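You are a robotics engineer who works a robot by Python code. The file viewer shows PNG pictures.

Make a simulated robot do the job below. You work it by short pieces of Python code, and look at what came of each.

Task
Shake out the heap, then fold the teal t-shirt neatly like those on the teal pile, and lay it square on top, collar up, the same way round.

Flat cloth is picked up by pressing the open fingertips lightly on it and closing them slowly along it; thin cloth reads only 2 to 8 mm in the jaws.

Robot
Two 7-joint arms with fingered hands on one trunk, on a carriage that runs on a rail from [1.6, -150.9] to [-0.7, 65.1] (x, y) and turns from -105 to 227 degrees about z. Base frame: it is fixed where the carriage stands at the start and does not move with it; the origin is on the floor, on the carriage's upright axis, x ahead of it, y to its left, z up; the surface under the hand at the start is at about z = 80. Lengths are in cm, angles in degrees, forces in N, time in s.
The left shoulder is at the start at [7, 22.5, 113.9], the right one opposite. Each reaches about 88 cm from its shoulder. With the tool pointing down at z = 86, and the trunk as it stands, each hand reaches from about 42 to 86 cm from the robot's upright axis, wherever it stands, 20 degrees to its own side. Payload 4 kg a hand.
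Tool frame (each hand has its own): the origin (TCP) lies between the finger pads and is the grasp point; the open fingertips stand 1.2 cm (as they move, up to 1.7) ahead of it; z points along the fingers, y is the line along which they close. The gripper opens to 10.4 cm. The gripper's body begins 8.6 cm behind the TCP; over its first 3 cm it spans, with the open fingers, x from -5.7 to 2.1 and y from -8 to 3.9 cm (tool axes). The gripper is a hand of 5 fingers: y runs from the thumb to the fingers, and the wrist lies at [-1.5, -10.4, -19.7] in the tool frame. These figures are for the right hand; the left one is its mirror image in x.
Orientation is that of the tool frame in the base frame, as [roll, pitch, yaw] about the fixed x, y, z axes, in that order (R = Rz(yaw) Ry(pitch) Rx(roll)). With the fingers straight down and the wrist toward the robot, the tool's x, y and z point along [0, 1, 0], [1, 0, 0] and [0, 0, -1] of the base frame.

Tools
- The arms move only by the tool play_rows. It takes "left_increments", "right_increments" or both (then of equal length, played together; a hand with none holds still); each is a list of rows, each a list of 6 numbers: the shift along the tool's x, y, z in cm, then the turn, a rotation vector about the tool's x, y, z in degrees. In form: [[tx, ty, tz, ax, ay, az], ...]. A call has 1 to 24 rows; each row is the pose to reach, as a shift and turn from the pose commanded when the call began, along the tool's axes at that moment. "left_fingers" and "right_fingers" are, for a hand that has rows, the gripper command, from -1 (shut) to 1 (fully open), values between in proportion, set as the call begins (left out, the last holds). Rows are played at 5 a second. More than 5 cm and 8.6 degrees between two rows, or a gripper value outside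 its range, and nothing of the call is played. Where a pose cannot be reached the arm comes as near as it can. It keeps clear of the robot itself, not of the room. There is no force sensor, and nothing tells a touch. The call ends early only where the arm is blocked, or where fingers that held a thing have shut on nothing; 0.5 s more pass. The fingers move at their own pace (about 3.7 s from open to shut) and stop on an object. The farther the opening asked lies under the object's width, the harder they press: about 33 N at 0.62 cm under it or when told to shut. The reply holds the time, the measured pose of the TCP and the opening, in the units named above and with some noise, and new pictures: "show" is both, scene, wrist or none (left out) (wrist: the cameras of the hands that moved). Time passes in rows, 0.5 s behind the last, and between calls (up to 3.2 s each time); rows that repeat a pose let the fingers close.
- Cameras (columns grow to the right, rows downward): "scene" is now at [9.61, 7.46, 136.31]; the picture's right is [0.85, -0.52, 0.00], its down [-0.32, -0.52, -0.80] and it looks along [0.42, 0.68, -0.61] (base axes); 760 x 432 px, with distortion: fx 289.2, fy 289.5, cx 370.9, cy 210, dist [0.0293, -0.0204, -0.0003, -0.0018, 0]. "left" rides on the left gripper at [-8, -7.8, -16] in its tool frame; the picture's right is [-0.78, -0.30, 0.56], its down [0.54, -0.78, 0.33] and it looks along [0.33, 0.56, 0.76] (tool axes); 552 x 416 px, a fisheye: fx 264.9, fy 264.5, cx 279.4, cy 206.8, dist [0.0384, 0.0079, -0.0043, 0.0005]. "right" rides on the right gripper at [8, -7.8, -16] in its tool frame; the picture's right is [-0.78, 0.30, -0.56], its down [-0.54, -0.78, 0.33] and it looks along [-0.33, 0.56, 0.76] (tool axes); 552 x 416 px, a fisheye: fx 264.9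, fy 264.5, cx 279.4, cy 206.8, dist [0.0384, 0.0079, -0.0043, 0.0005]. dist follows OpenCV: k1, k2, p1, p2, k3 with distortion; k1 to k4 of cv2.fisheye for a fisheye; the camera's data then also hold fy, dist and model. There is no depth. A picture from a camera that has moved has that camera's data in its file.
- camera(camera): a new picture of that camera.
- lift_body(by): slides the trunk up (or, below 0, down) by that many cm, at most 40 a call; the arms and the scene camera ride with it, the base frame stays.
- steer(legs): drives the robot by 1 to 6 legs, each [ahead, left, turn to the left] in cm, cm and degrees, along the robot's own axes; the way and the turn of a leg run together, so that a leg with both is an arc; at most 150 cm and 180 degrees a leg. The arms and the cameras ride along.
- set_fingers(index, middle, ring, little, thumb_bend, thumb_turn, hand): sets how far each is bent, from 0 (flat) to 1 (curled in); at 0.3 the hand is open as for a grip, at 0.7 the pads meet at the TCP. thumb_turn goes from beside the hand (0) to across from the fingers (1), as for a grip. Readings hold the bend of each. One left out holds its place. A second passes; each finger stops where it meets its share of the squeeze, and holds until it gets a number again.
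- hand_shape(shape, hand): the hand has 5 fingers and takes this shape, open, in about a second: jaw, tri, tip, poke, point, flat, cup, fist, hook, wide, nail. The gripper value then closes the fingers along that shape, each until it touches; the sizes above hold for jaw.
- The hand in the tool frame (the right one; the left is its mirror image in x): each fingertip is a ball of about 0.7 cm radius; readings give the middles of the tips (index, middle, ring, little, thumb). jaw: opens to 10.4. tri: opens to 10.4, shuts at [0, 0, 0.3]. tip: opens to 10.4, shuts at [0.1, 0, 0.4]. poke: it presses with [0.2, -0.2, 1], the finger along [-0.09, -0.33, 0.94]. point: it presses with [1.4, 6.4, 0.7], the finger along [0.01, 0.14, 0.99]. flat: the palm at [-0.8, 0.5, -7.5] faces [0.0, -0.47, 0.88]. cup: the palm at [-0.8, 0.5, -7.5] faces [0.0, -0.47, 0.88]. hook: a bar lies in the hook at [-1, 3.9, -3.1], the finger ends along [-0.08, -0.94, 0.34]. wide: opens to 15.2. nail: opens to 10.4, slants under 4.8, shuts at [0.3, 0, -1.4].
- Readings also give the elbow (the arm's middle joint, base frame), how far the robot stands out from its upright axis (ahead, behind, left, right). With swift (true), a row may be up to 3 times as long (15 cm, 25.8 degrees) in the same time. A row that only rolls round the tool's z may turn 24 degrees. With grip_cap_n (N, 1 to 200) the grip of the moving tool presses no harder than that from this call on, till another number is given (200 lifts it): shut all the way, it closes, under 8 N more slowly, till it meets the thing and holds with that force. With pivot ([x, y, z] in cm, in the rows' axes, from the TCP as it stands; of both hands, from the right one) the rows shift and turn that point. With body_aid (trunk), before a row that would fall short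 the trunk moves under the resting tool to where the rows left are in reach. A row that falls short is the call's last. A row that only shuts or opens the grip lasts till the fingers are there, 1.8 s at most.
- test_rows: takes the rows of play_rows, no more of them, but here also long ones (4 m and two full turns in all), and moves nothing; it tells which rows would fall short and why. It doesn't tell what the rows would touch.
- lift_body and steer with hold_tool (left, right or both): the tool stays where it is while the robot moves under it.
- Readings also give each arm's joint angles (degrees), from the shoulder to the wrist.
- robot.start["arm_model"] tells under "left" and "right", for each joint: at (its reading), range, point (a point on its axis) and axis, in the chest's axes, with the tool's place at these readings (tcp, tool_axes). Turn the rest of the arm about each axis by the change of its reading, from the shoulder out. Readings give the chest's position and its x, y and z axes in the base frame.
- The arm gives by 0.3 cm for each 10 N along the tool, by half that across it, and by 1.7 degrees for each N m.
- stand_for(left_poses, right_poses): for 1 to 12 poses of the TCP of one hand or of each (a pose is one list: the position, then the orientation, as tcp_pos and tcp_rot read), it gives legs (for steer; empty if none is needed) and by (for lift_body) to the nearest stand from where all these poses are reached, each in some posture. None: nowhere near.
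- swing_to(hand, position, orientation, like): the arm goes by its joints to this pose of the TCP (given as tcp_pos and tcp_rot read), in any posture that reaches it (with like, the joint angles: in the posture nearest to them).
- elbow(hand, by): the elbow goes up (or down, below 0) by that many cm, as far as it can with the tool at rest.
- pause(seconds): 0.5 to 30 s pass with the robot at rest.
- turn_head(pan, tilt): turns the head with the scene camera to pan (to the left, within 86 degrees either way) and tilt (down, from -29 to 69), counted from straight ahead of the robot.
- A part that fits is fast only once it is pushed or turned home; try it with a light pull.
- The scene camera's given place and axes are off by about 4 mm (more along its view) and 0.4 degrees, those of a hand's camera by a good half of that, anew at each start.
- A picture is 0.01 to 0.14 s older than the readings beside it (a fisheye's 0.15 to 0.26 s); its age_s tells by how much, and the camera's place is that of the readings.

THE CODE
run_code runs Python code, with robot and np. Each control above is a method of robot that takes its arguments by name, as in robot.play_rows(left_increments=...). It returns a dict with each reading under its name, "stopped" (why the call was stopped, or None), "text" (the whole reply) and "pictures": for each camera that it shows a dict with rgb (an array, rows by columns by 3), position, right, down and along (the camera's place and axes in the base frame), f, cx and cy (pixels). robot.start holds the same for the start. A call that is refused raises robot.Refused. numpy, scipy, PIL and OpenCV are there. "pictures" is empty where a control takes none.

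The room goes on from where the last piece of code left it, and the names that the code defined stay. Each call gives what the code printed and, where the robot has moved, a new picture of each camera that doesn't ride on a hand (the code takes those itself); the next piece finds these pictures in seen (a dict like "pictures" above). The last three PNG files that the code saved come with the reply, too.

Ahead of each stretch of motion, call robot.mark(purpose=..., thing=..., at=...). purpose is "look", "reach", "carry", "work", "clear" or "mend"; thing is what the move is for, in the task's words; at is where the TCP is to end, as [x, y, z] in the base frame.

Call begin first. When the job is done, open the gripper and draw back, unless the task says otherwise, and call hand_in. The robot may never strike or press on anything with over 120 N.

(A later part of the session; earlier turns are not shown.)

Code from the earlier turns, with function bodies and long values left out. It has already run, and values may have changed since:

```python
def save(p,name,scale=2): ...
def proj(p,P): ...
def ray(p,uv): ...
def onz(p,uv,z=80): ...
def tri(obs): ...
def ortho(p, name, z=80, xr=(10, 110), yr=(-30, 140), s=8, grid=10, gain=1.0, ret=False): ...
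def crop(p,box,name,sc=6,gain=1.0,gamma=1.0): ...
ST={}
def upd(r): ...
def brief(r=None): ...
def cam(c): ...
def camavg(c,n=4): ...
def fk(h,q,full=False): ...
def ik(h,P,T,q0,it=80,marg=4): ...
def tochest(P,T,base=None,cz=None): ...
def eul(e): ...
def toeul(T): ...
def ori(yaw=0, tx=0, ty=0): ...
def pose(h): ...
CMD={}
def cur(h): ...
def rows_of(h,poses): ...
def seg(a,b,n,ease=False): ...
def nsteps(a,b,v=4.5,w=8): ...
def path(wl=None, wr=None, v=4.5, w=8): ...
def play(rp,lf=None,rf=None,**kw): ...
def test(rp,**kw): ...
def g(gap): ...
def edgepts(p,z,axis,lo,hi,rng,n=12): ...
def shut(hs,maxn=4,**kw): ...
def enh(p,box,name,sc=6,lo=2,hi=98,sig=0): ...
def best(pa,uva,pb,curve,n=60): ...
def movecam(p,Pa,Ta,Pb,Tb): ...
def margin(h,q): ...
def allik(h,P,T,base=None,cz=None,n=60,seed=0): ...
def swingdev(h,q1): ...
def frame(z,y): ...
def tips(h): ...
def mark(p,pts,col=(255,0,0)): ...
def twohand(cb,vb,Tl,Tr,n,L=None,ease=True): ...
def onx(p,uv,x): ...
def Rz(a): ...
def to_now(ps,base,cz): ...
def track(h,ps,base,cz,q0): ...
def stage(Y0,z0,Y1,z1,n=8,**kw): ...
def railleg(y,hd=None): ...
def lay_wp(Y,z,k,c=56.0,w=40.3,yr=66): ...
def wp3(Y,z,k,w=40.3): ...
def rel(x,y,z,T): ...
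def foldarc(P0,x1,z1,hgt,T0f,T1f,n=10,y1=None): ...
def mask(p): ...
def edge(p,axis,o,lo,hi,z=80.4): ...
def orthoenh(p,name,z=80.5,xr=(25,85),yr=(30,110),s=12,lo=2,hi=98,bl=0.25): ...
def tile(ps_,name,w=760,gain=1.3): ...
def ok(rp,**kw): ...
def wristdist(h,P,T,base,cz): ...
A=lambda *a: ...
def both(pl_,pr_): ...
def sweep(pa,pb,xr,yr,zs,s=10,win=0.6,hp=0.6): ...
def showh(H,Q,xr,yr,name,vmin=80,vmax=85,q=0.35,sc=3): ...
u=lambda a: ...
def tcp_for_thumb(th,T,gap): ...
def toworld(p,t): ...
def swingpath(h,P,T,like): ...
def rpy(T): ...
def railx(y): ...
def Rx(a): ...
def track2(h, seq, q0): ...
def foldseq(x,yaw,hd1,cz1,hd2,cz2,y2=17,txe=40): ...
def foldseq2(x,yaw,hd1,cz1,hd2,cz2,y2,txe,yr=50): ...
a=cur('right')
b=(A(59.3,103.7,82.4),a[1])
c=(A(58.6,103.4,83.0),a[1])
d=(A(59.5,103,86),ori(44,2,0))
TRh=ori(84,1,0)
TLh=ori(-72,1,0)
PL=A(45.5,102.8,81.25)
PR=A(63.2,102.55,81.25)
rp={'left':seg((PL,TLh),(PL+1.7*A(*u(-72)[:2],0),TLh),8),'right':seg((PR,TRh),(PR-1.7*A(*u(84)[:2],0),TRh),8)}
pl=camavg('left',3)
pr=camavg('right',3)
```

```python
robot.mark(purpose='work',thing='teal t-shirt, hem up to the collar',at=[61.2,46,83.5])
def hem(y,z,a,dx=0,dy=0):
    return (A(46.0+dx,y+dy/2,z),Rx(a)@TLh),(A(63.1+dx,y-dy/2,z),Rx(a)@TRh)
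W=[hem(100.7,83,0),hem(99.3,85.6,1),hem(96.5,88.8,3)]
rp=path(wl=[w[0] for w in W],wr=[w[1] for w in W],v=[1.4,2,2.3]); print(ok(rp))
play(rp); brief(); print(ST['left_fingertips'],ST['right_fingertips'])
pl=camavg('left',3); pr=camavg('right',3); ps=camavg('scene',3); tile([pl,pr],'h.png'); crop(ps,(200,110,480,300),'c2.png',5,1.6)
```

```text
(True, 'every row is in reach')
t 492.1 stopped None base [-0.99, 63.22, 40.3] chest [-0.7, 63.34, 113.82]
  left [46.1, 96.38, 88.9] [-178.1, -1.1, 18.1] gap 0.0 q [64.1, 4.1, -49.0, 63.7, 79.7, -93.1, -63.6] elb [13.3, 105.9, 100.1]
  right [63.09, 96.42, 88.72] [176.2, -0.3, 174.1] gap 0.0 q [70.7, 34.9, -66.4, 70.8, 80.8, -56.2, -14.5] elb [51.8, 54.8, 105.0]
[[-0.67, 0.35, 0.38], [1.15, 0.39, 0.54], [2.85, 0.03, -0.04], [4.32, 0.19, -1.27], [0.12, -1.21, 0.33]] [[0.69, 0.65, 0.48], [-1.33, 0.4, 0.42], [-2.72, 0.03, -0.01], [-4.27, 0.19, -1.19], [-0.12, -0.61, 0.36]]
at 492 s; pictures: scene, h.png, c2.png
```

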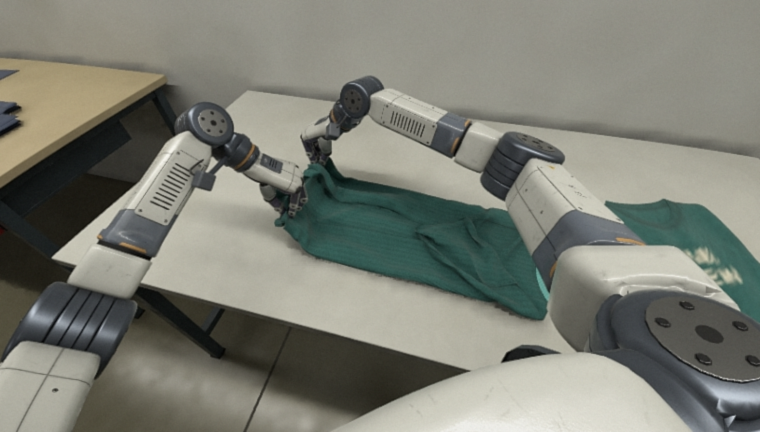

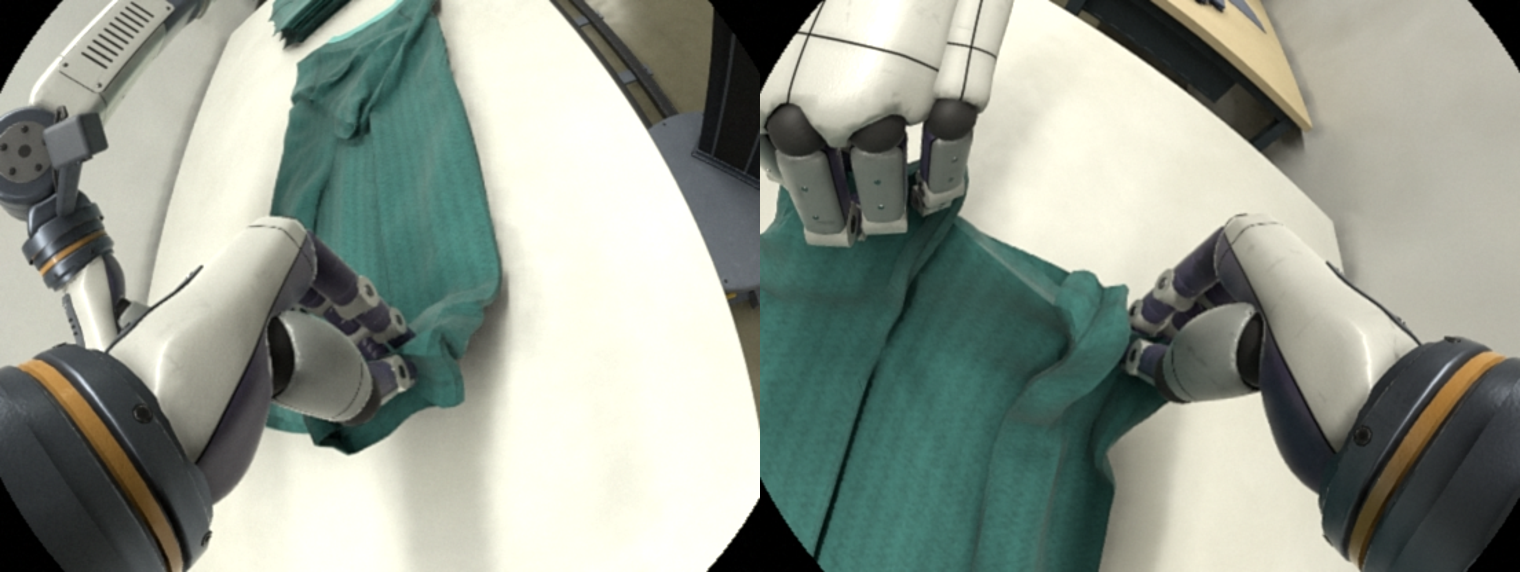

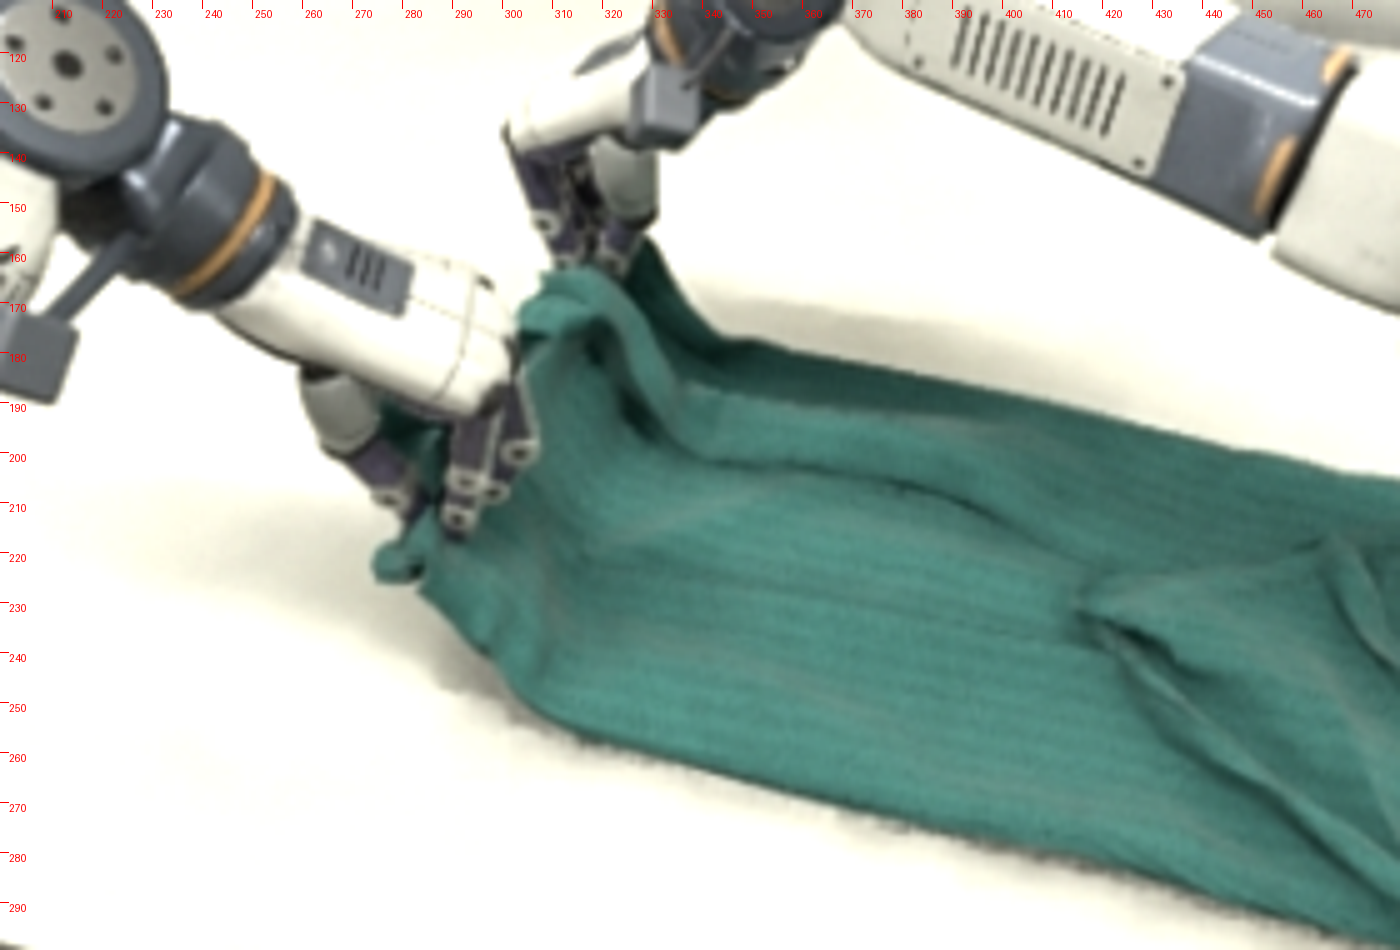

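```python
W=[hem(91,93.8,7,-0.2,0.1),hem(85,98.5,11,-0.4,0.3),hem(78.5,102,15,-0.7,0.4)]
rp=path(wl=[w[0] for w in W],wr=[w[1] for w in W],v=2.6); print(ok(rp))
if ok(rp)[0]:
    play(rp); brief(); print(ST['left_fingertips'],ST['right_fingertips'])
    pl=camavg('left',3); pr=camavg('right',3); ps=camavg('scene',3); tile([pl,pr],'h.png'); save(ps,'s.png')
```

```text
(True, 'every row is in reach')
t 495.4 stopped None base [-0.99, 63.23, 40.3] chest [-0.71, 63.33, 113.79]
  left [45.35, 78.51, 102.13] [-167.1, -4.6, 17.4] gap 0.0 q [88.7, -6.1, -70.6, 76.7, 92.6, -85.7, -31.0] elb [19.3, 102.5, 113.7]
  right [62.4, 78.16, 102.04] [164.3, -1.3, 174.1] gap 0.0 q [67.0, 69.9, -53.7, 100.4, 101.8, -55.4, -19.0] elb [49.1, 34.9, 109.7]
[[-0.67, 0.35, 0.38], [1.23, 0.36, 0.45], [2.85, 0.03, -0.04], [4.32, 0.19, -1.27], [0.12, -1.21, 0.33]] [[0.69, 0.65, 0.48], [-1.33, 0.4, 0.42], [-2.72, 0.03, -0.01], [-4.27, 0.19, -1.19], [-0.12, -0.61, 0.36]]
at 496 s; pictures: scene, h.png, s.png
```

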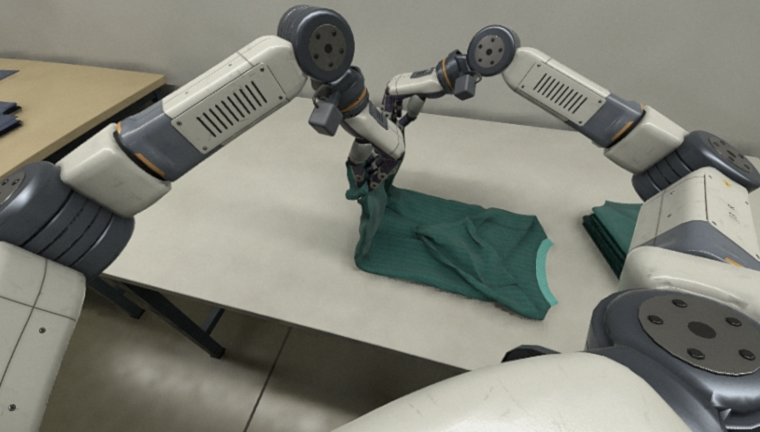

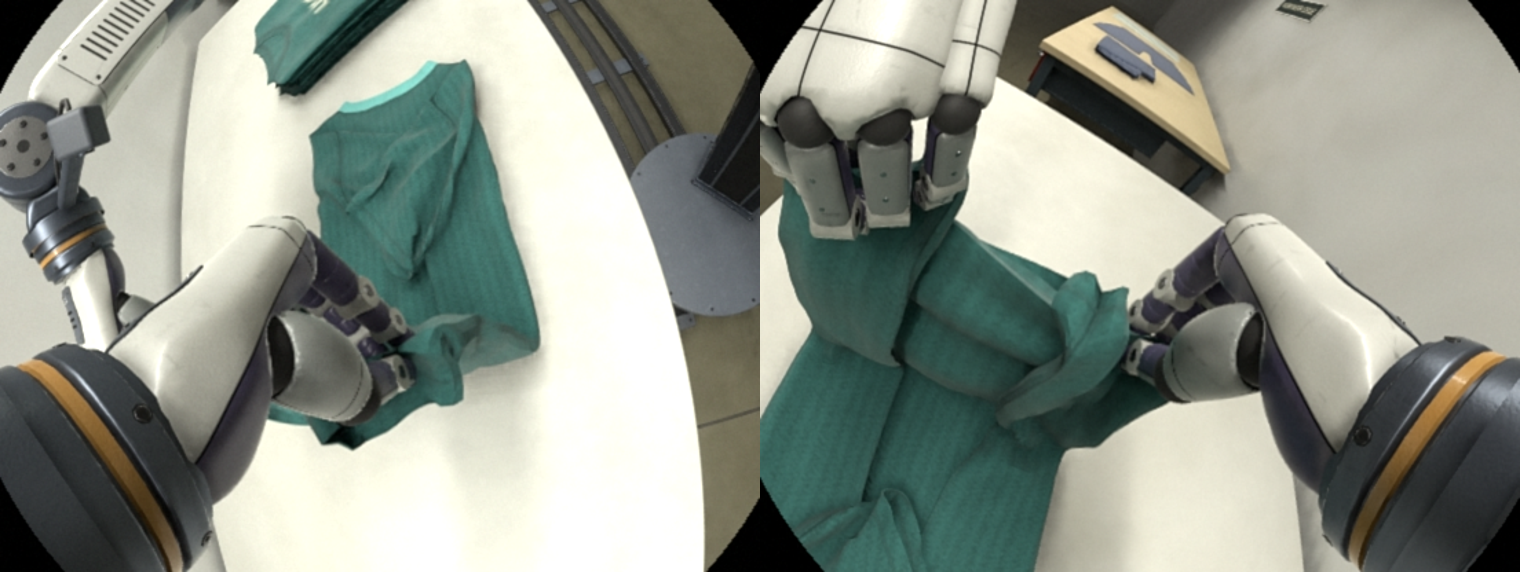

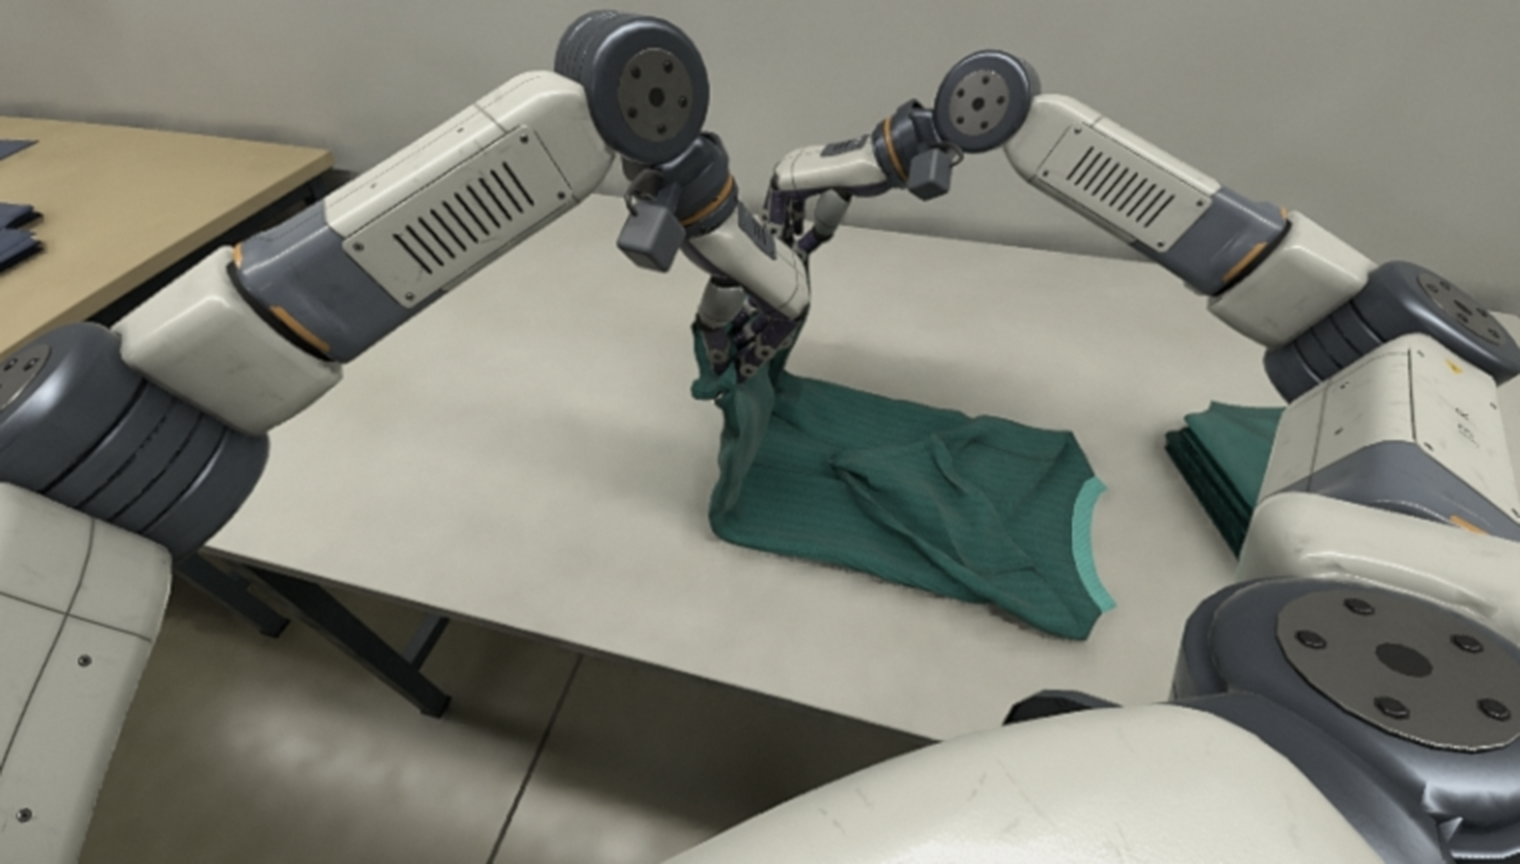

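```python
ax=A(*u(17.9)[:2],0); lat=A(*u(107.9)[:2],0); PC=A(57.3,13.3,0)
def pickseq(h,yawp,y2,hd2,cz,hd3,cz3,txp=32):
    x=42.5 if h=='left' else 63.3; s=[]; b2=(railx(y2),y2,hd2); b3=(railx(y2),y2,hd3); sg=1 if h=='left' else -1
    T0=ori(yawp,txp,0); off=yawp-87
    s.append((A(x,38,86),T0,b2,cz)); s.append((A(x,43,82.3),T0,b2,cz))
    s.append((A(x,48,95),Rx(-15)@T0,b2,cz)); s.append((A(x,55,108),Rx(-25)@T0,b2,cz3))
    s.append((A(x,55,116),Rx(-25)@T0,b2,cz3))
    for f in (0.33,0.66,1):
        c=A(52.9,55,0)*(1-f)+(PC-12*ax)*f; yw=87+(17.9-87)*f
        s.append((c+sg*10.4*A(*u(yw+90)[:2],0)+A(0,0,119),ori(yw+off,7,0),(railx(y2),y2,hd2+(hd3-hd2)*f),cz3))
    for d,z,t,c in ((-4,108,0,cz3),(4,98,-6,cz3-4),(11,89,-12,cz3-8)):
        s.append((PC+d*ax+sg*10.4*lat+A(0,0,z),ori(17.9+off,t,0),b3,c))
    return s
for y2,hd2 in ((22,30),(15,28),(8,30),(15,22)):
    for h,yawp,q0s in (('left',60,[[44,-10,-80,70,-20,-100,80],[20,10,-20,90,-20,-70,90]]),('left',75,[[44,-10,-80,70,-20,-100,80]]),('right',90,[[36,39,-39,84,98,-35,-42]])):
        for q0 in q0s:
            sq=pickseq(h,yawp,y2,hd2,118,10,122); tr=track2(h,sq,q0)
            print(y2,hd2,h,yawp,'err',[t[0] for t in tr],'marg',[t[1] for t in tr],tr[1][2],tr[1][3],tr[1][4]); print('      ',[wristdist(h,*s) for s in sq])
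```

```text
22 30 left 60 err [0.0, 0.0, 0.0, 0.0, 2.7, 7.4, 8.1, 6.8, 1.3, 0.0, 0.0] marg [8, 13, 9, 1, 1, 1, 1, 1, 1, 10, 15] [11, -9, -58, 94, -65, -96, 73] [5, 42, 86] [32, 27, 93]
       [48.4, 48.1, 39.3, 37.5, 38.9, 37.3, 35.9, 38.9, 43.3, 50.9, 58.9]
22 30 left 60 err [0.0, 0.0, 0.0, 0.0, 2.7, 7.4, 8.1, 6.8, 1.3, 0.0, 0.0] marg [6, 12, 9, 1, 1, 1, 1, 1, 1, 10, 15] [10, -10, -57, 94, -67, -95, 72] [4, 42, 85] [32, 27, 93]
       [48.4, 48.1, 39.3, 37.5, 38.9, 37.3, 35.9, 38.9, 43.3, 50.9, 58.9]
22 30 left 75 err [0.2, 0.0, 0.0, 2.1, 5.2, 8.4, 9.1, 8.2, 2.4, 0.0, 0.0] marg [1, 5, 1, 1, 1, 1, 1, 1, 1, 6, 14] [13, -18, -55, 83, -71, -106, 80] [8, 39, 87] [36, 25, 93]
       [53.0, 52.5, 44.0, 42.0, 43.5, 39.8, 38.0, 40.6, 44.3, 51.3, 58.9]
22 30 right 90 err [0.0, 0.0, 0.0, 0.0, 0.0, 0.0, 0.0, 0.0, 0.0, 0.0, 0.0] marg [57, 53, 52, 38, 36, 37, 26, 14, 26, 42, 43] [36, 30, -34, 70, 102, -48, -69] [42, 2, 95] [65, 24, 94]
       [54.0, 56.9, 55.4, 60.5, 61.6, 48.3, 38.1, 32.3, 38.0, 46.9, 55.8]
15 28 left 60 err [0.0, 0.0, 0.0, 0.0, 0.5, 6.0, 7.7, 7.4, 1.9, 0.0, 0.0] marg [10, 21, 11, 1, 1, 1, 1, 1, 1, 7, 18] [13, 0, -52, 101, -59, -94, 71] [4, 41, 85] [32, 27, 93]
       [44.9, 45.3, 37.4, 37.3, 38.8, 36.1, 33.4, 35.3, 40.5, 48.8, 57.3]
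15 28 left 60 err [0.0, 0.0, 0.0, 0.0, 0.5, 6.0, 7.7, 7.4, 1.9, 0.0, 0.0] marg [15, 20, 13, 1, 1, 1, 1, 1, 1, 7, 18] [10, -3, -49, 101, -62, -90, 69] [3, 39, 85] [32, 27, 93]
       [44.9, 45.3, 37.4, 37.3, 38.8, 36.1, 33.4, 35.3, 40.5, 48.8, 57.3]
15 28 left 75 err [0.0, 0.0, 0.0, 0.0, 2.2, 6.3, 8.0, 8.0, 2.3, 0.0, 0.0] marg [6, 11, 5, 0, 1, 1, 1, 1, 1, 4, 17] [12, -11, -46, 91, -70, -100, 75] [7, 35, 86] [36, 25, 93]
       [49.4, 49.5, 41.9, 41.5, 43.0, 38.1, 35.0, 36.5, 41.0, 48.9, 57.1]
15 28 right 90 err [0.0, 0.0, 0.0, 0.0, 0.1, 9.7, 18.1, 24.4, 19.4, 12.9, 6.8] marg [51, 41, 39, 19, 4, 1, 1, 1, 1, 1, 1] [44, 19, -39, 58, 99, -46, -70] [42, 1, 96] [65, 24, 94]
       [56.7, 60.1, 59.8, 65.7, 66.7, 52.0, 39.8, 31.5, 37.8, 47.3, 56.5]
8 30 left 60 err [0.0, 0.0, 0.0, 0.0, 0.0, 4.3, 7.2, 7.9, 2.4, 0.0, 0.0] marg [6, 18, 10, 2, 0, 1, 1, 1, 1, 5, 18] [23, 12, -57, 103, -44, -96, 77] [4, 43, 87] [32, 27, 93]
       [43.5, 44.7, 38.4, 40.0, 41.4, 37.1, 32.8, 32.8, 38.7, 47.6, 56.5]
8 30 left 60 err [0.0, 0.0, 0.0, 0.0, 0.0, 4.3, 7.2, 7.9, 2.4, 0.0, 0.0] marg [21, 26, 16, 5, 0, 1, 1, 1, 1, 5, 18] [13, 4, -45, 103, -54, -86, 68] [2, 36, 85] [32, 27, 93]
       [43.5, 44.7, 38.4, 40.0, 41.4, 37.1, 32.8, 32.8, 38.7, 47.6, 56.5]
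8 30 left 75 err [0.0, 0.0, 0.0, 0.0, 0.0, 4.1, 6.9, 7.8, 2.2, 0.0, 0.0] marg [9, 18, 9, 1, 1, 1, 1, 1, 1, 4, 16] [16, -5, -43, 93, -62, -96, 74] [6, 33, 86] [36, 25, 93]
       [47.9, 48.7, 42.4, 43.7, 45.1, 38.6, 33.7, 33.4, 38.8, 47.4, 56.1]
8 30 right 90 err [0.0, 0.0, 0.0, 2.7, 3.1, 0.0, 0.0, 0.0, 0.0, 0.0, 0.0] marg [44, 34, 30, 12, 13, 41, 35, 14, 28, 43, 46] [49, 11, -40, 47, 99, -44, -73] [43, 1, 97] [65, 24, 93]
       [58.8, 62.6, 63.1, 69.7, 70.7, 55.3, 42.1, 32.1, 39.0, 48.6, 57.9]
15 22 left 60 err [0.0, 0.0, 0.0, 0.0, 0.2, 6.0, 7.8, 7.4, 1.9, 0.0, 0.0] marg [11, 22, 12, 1, 1, 1, 1, 1, 1, 7, 18] [8, 1, -45, 105, -62, -93, 70] [4, 40, 84] [32, 27, 93]
       [43.1, 43.4, 35.1, 34.9, 36.4, 34.6, 32.7, 35.3, 40.5, 48.8, 57.3]
15 22 left 60 err [0.0, 0.0, 0.0, 0.0, 0.2, 6.0, 7.8, 7.4, 1.9, 0.0, 0.0] marg [16, 22, 13, 1, 1, 1, 1, 1, 1, 7, 18] [6, -1, -43, 105, -64, -91, 69] [3, 39, 84] [32, 27, 93]
       [43.1, 43.4, 35.1, 34.9, 36.4, 34.6, 32.7, 35.3, 40.5, 48.8, 57.3]
15 22 left 75 err [0.0, 0.0, 0.0, 0.0, 1.5, 6.1, 8.0, 8.0, 2.3, 0.0, 0.0] marg [8, 13, 6, 0, 1, 1, 1, 1, 1, 4, 17] [9, -10, -40, 95, -73, -99, 74] [7, 34, 85] [36, 25, 93]
       [47.6, 47.6, 39.6, 39.0, 40.6, 36.6, 34.3, 36.5, 41.0, 48.9, 57.1]
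15 22 right 90 err [0.0, 0.0, 0.0, 1.1, 4.1, 0.0, 0.0, 0.0, 0.0, 0.0, 0.0] marg [42, 32, 29, 5, 7, 41, 31, 13, 25, 42, 44] [49, 10, -41, 48, 101, -48, -75] [41, 2, 97] [65, 24, 93]
       [58.9, 62.3, 62.2, 68.2, 69.1, 53.6, 40.5, 31.5, 37.8, 47.3, 56.5]
at 496 s; pictures: none, as the robot has not moved
```

```python
print(ST['trunk travel left (down, up)'])
r=upd(robot.steer(legs=[railleg(50.2)])); CMD.clear(); print(r['stopped']); brief()
W=[hem(61,98.3,19,-1.1,0.6),hem(57.5,94.8,23,-1.3,0.7)]
rp=path(wl=[w[0] for w in W],wr=[w[1] for w in W],v=2.4); print(ok(rp))
if ok(rp)[0]:
    play(rp); brief(); print(ST['left_fingertips'],ST['right_fingertips'])
    pl=camavg('left',3); pr=camavg('right',3); ps=camavg('scene',3); tile([pl,pr],'h.png'); save(ps,'s.png')
    for h in ('left','right'):
        P,T=pose(h); sq=[(P,T,(railx(y),y,hd),113.9) for y,hd in ((50,40),(42,37.5),(34,35),(26,32.5),(18,30))]
        print(h,[(t[0],t[1]) for t in track2(h,sq,ST[h+'_joint angles'])],[wristdist(h,*s) for s in sq])
```

```text
[-63.4, 30.6]
None
t 497.9 stopped None base [-0.42, 50.23, 40.4] chest [-0.48, 50.41, 113.79]
  left [45.54, 65.56, 102.06] [-166.7, -4.6, 17.4] gap 0.0 q [88.8, -6.3, -70.8, 76.7, 92.5, -85.9, -30.9] elb [19.6, 89.5, 113.8]
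  right [62.59, 65.2, 101.97] [164.3, -1.3, 174.1] gap 0.0 q [66.9, 70.0, -53.7, 100.5, 101.8, -55.3, -19.0] elb [49.3, 21.8, 109.7]
(True, 'every row is in reach')
t 500.6 stopped None base [-0.41, 50.22, 40.3] chest [-0.47, 50.32, 113.73]
  left [44.72, 57.92, 94.77] [-159.1, -7.0, 16.7] gap 0.0 q [94.4, -15.2, -88.7, 77.9, 93.3, -73.4, -21.1] elb [21.9, 84.5, 116.2]
  right [61.76, 57.34, 94.79] [156.3, -2.5, 174.4] gap 0.0 q [46.7, 87.5, -54.2, 105.7, 131.9, -34.4, -51.7] elb [43.7, 13.8, 112.4]
[[-0.67, 0.35, 0.38], [1.15, 0.28, 0.39], [2.85, 0.03, -0.04], [4.32, 0.19, -1.27], [0.12, -1.21, 0.33]] [[0.69, 0.65, 0.48], [-1.33, 0.4, 0.42], [-2.72, 0.03, -0.01], [-4.27, 0.19, -1.19], [-0.12, -0.61, 0.36]]
left [(0.0, 8), (0.0, 21), (0.0, 34), (0.0, 38), (0.0, 36)] [54.0, 51.9, 50.9, 51.0, 52.3]
right [(0.0, 33), (0.0, 43), (0.0, 51), (0.0, 56), (0.0, 39)] [43.6, 45.5, 49.0, 53.7, 59.4]
at 501 s; pictures: scene, h.png, s.png
```

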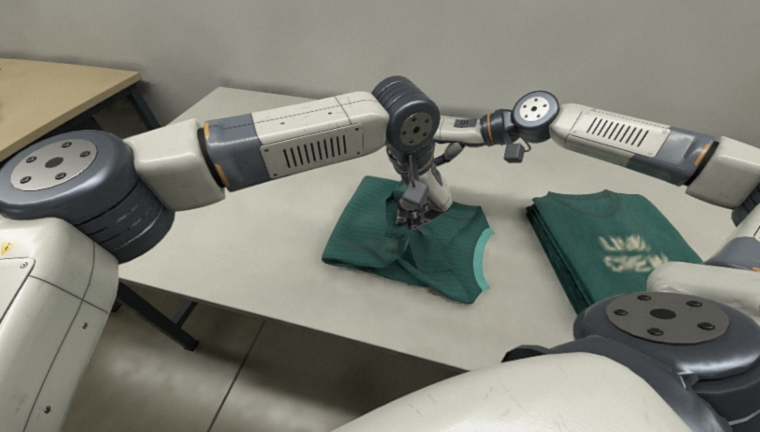

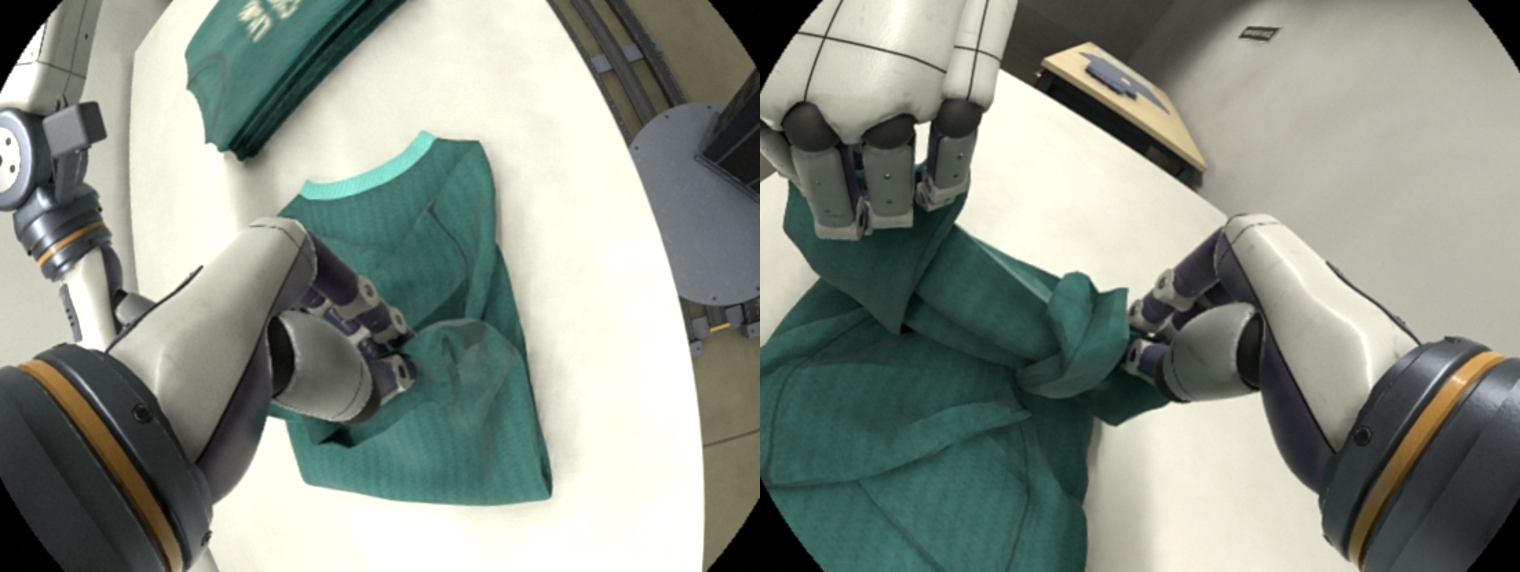

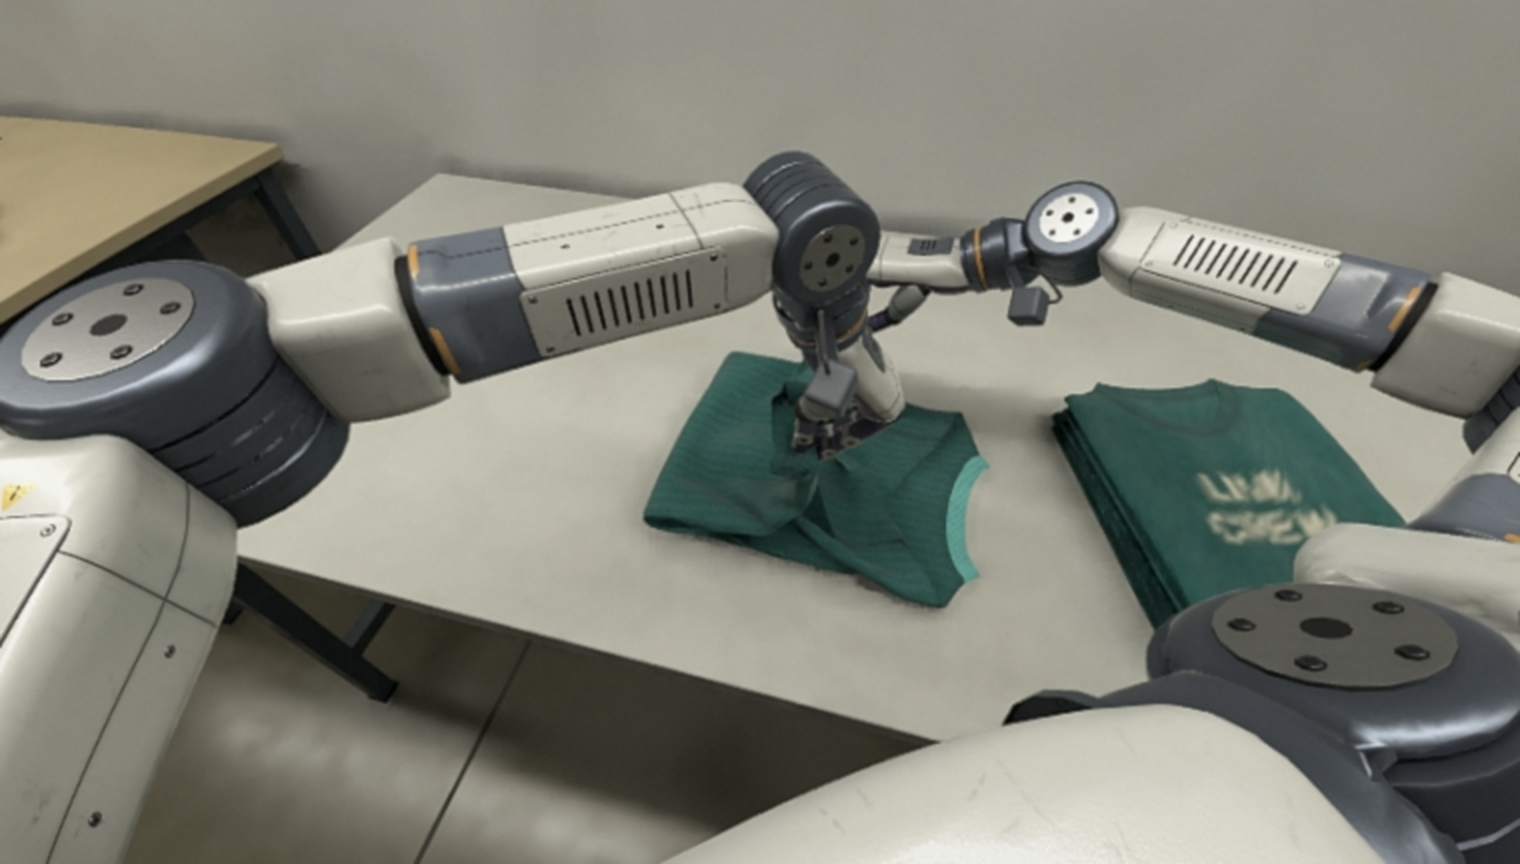

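```python
ortho(pl,'ol.png',80.6,(34,72),(34,84),18,gain=1.3); ortho(ps,'os.png',80.6,(34,72),(34,84),18,gain=1.7)
r=upd(robot.steer(legs=[railleg(19,30)],hold_tool='both')); CMD.clear(); print(r['stopped'],r.get('cut short')); brief(); print(ST['left_fingertips'],ST['right_fingertips'])
```

```text
None None
t 511.5 stopped None base [-0.4, 19.32, 30.1] chest [-0.23, 19.39, 113.81]
  left [44.63, 58.03, 94.85] [-158.9, -6.9, 16.5] gap 0.0 q [91.7, 31.3, -87.1, 84.8, 99.1, -78.5, -51.3] elb [12.7, 71.2, 114.8]
  right [61.62, 57.43, 94.79] [156.2, -2.5, 174.5] gap 0.0 q [72.7, 19.6, -66.4, 64.0, 90.1, -40.4, -23.0] elb [49.1, 10.7, 104.9]
[[-0.67, 0.35, 0.38], [1.15, 0.28, 0.39], [2.85, 0.03, -0.04], [4.32, 0.19, -1.27], [0.12, -1.21, 0.33]] [[0.65, 0.71, 0.51], [-1.33, 0.4, 0.42], [-2.72, 0.03, -0.01], [-4.27, 0.19, -1.19], [0.05, -0.59, 0.34]]
at 512 s; pictures: scene, ol.png, os.png
```

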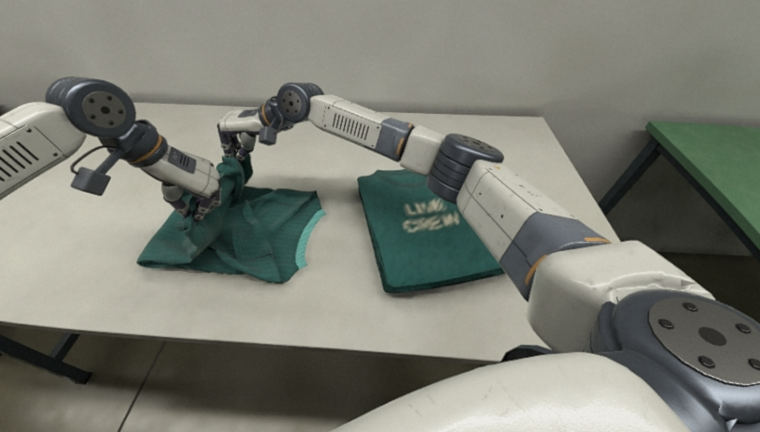

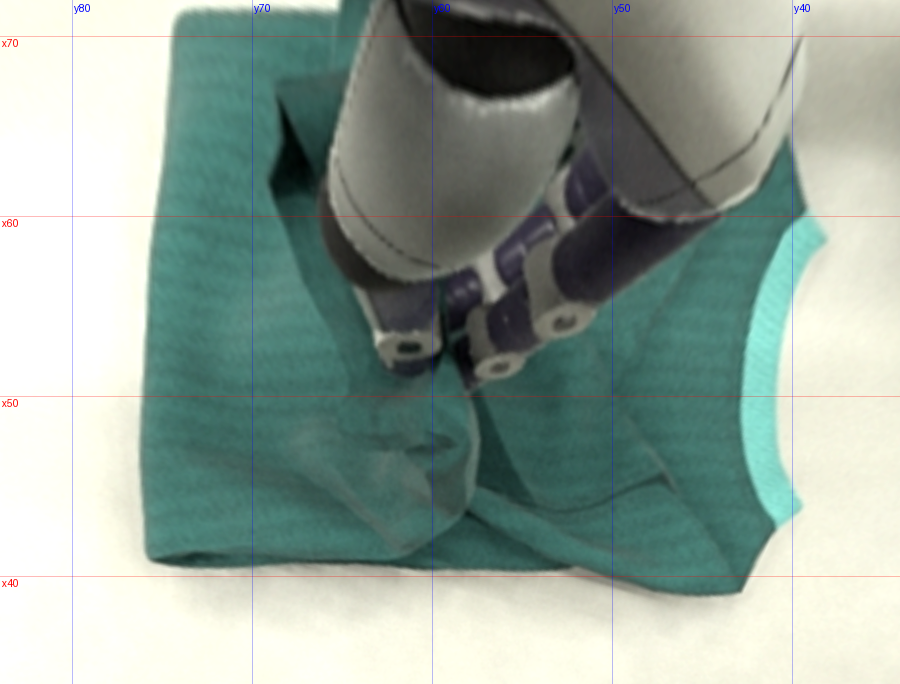

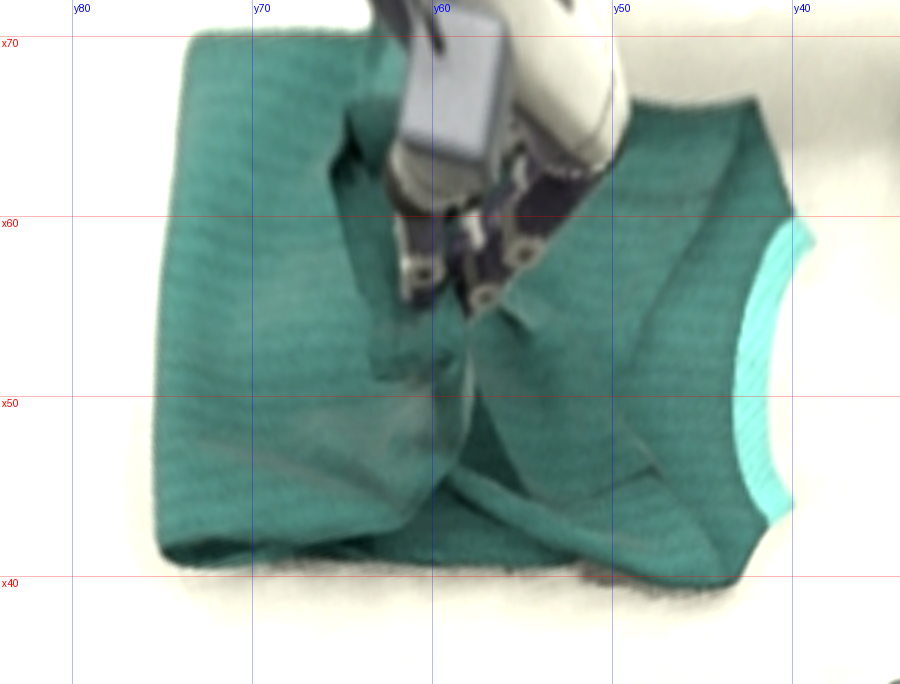

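```python
W=[hem(53,91.2,28,-1.6,0.8),hem(49.3,87.6,34,-1.8,0.9),hem(46.6,84.8,40,-1.9,1.0)]
rp=path(wl=[w[0] for w in W],wr=[w[1] for w in W],v=2.0); print(ok(rp))
for h in ('left','right'): print(track(h,rp[h][::3]+[rp[h][-1]],ST['robot x, y, heading'],113.8,ST[h+'_joint angles'])[-1])
if ok(rp)[0]:
    play(rp); brief(); print(ST['left_fingertips'],ST['right_fingertips'])
    pl=camavg('left',3); pr=camavg('right',3); ps=camavg('scene',3); tile([pl,pr],'h.png'); crop(ps,(110,120,400,310),'c.png',5,1.5); ortho(pl,'ol.png',80.8,(34,72),(34,84),18,gain=1.3)
```

```text
(True, 'every row is in reach')
(np.float64(0.0), 37, [86, 15, -98, 93, 75, -77, -26], [40.0, 30.0, -2.0], [49.0, -1.0, -7.0])
(np.float64(0.0), 52, [38, 30, -38, 78, 104, -36, -58], [27.0, -38.0, -23.0], [57.0, -26.0, -21.0])
t 518.0 stopped None base [-0.4, 19.32, 30.1] chest [-0.19, 19.42, 113.86]
  left [44.12, 47.11, 84.83] [-142.4, -11.5, 14.0] gap 0.0 q [87.9, 15.3, -99.6, 93.6, 76.5, -75.5, -24.8] elb [19.9, 65.1, 112.3]
  right [61.3, 46.08, 84.82] [139.4, -4.2, 175.5] gap 0.0 q [42.3, 33.2, -46.7, 77.7, 112.5, -31.0, -60.7] elb [43.7, -1.3, 93.1]
[[-0.67, 0.35, 0.38], [1.15, 0.28, 0.39], [2.85, 0.03, -0.04], [4.32, 0.19, -1.27], [0.12, -1.3, 0.31]] [[0.65, 0.71, 0.51], [-1.33, 0.4, 0.42], [-2.72, 0.03, -0.01], [-4.27, 0.19, -1.19], [-0.03, -0.61, 0.32]]
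at 519 s; pictures: scene, h.png, c.png, ol.png
```

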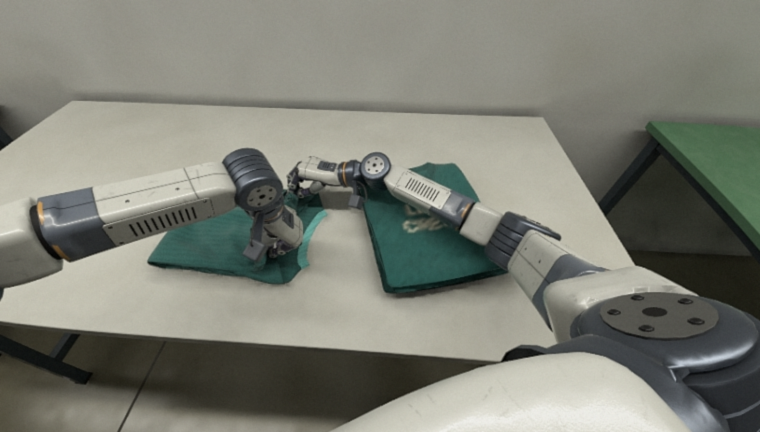

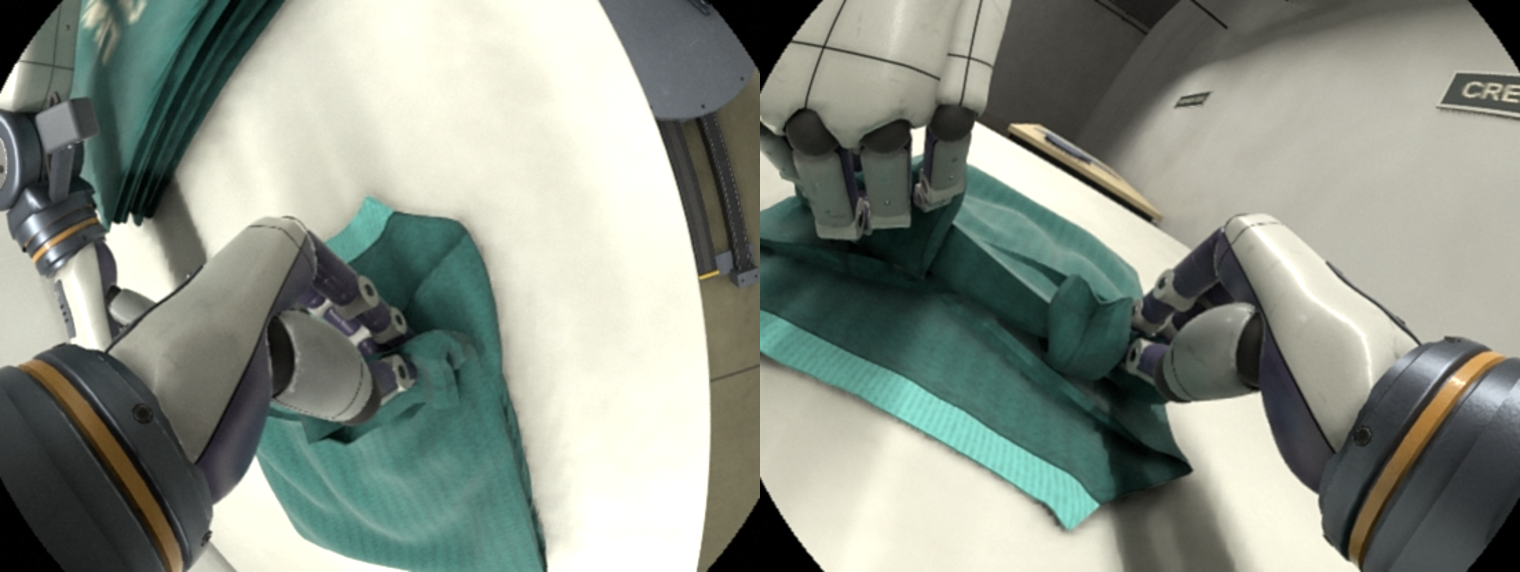

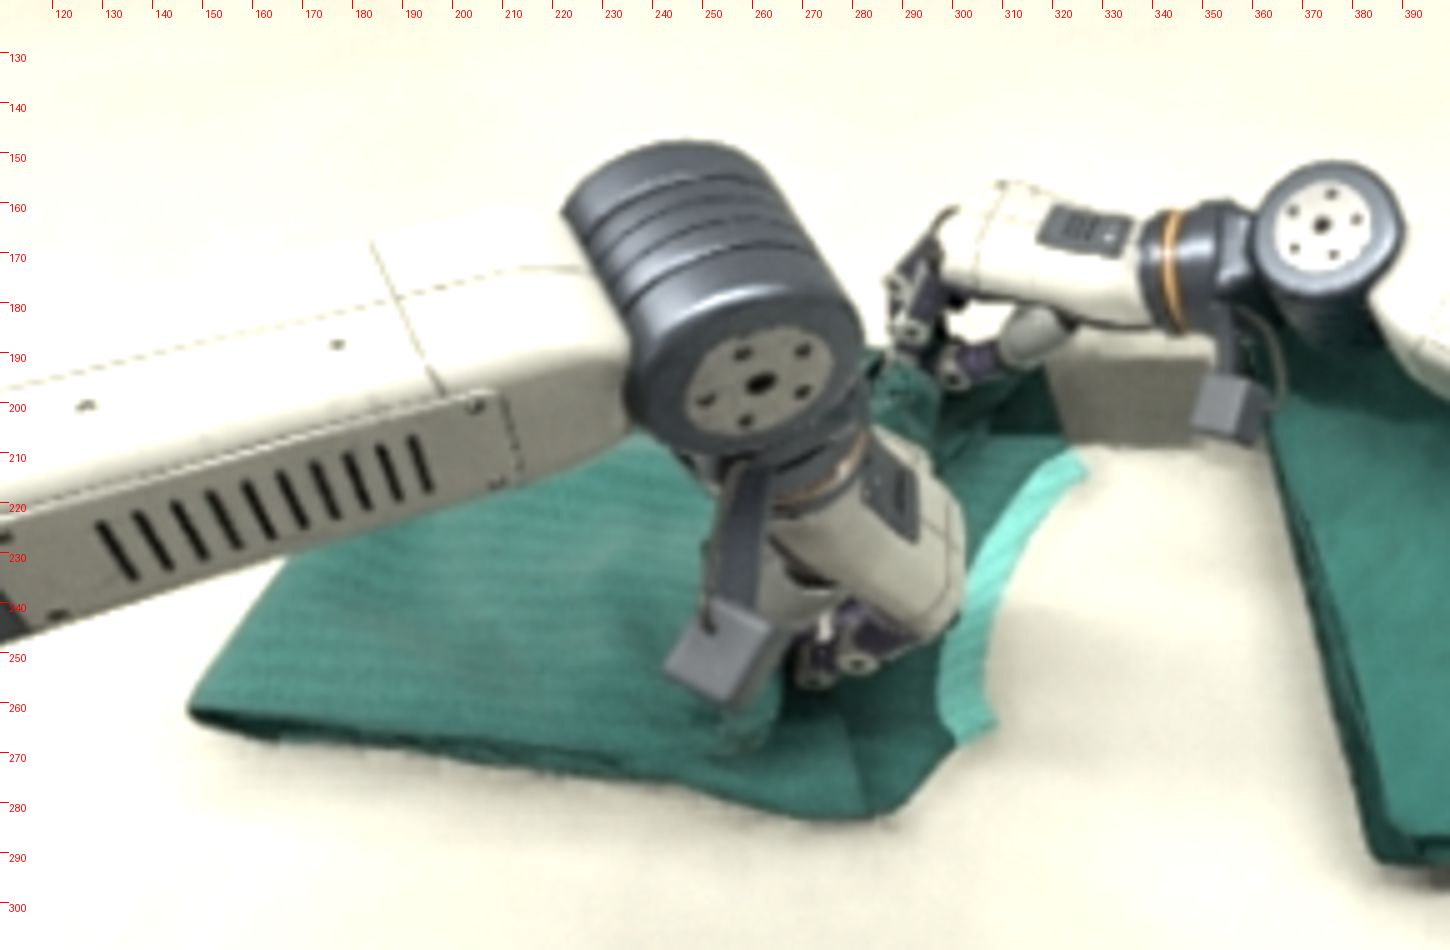

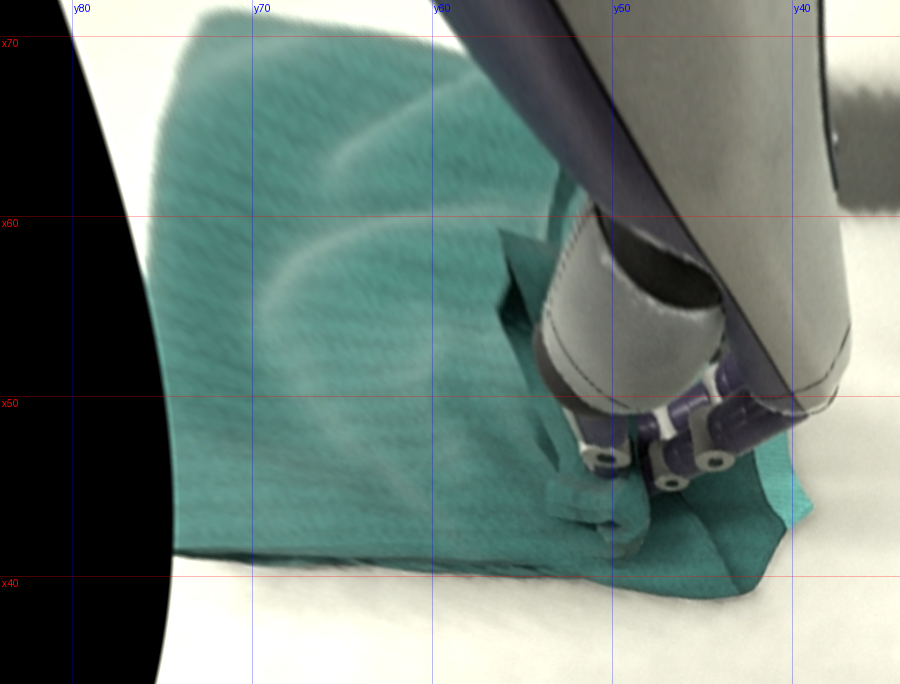

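```python
print([onz(ps,uv,81).round(1) for uv in ((147.5,261),(309,264),(326.5,215),(289,279))])
W=[hem(44.6,84.3,40,-2.0,1.1)]
rp=path(wl=[w[0] for w in W],wr=[w[1] for w in W],v=1.1); play(rp)
robot.mark(purpose='clear',thing='hem of the teal t-shirt',at=[61,37.5,86])
a=W[0]; b=hem(44.2,84.6,30,-2.0,1.1); c=hem(41,84.3,18,-2.1,1.1); d=hem(37.6,84.2,12,-2.2,1.1); e=hem(36.8,86,12,-2.2,1.1)
rp={h:[a[i]]+seg(a[i],b[i],3)+seg(b[i],c[i],3)+seg(c[i],d[i],3)+seg(d[i],e[i],1) for i,h in enumerate(('left','right'))}
print(ok(rp))
if ok(rp)[0]:
    play(rp,lf=g(4.4),rf=g(4.4)); brief()
    pl=camavg('left',3); pr=camavg('right',3); ps=camavg('scene',3); tile([pl,pr],'h.png'); crop(ps,(110,120,400,310),'c.png',5,1.5); ortho(pr,'or.png',81,(34,72),(34,84),18,gain=1.3)
```

```text
[array([41.5, 72.9, 81. ]), array([43.7, 38.6, 81. ]), array([57.6, 37.5, 81. ]), array([39.8, 41.9, 81. ])]
(True, 'every row is in reach')
t 524.5 stopped None base [-0.4, 19.32, 30.1] chest [-0.17, 19.44, 113.75]
  left [43.88, 37.35, 86.03] [-169.5, -3.7, 17.5] gap 4.52 q [80.5, 17.4, -89.0, 94.5, 89.6, -63.6, -28.4] elb [18.8, 65.8, 108.3]
  right [61.07, 36.25, 85.92] [166.8, -1.1, 173.9] gap 4.49 q [60.4, 49.3, -66.2, 91.3, 90.3, -43.6, -23.7] elb [47.5, -7.5, 102.8]
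at 525 s; pictures: scene, h.png, c.png, or.png
```

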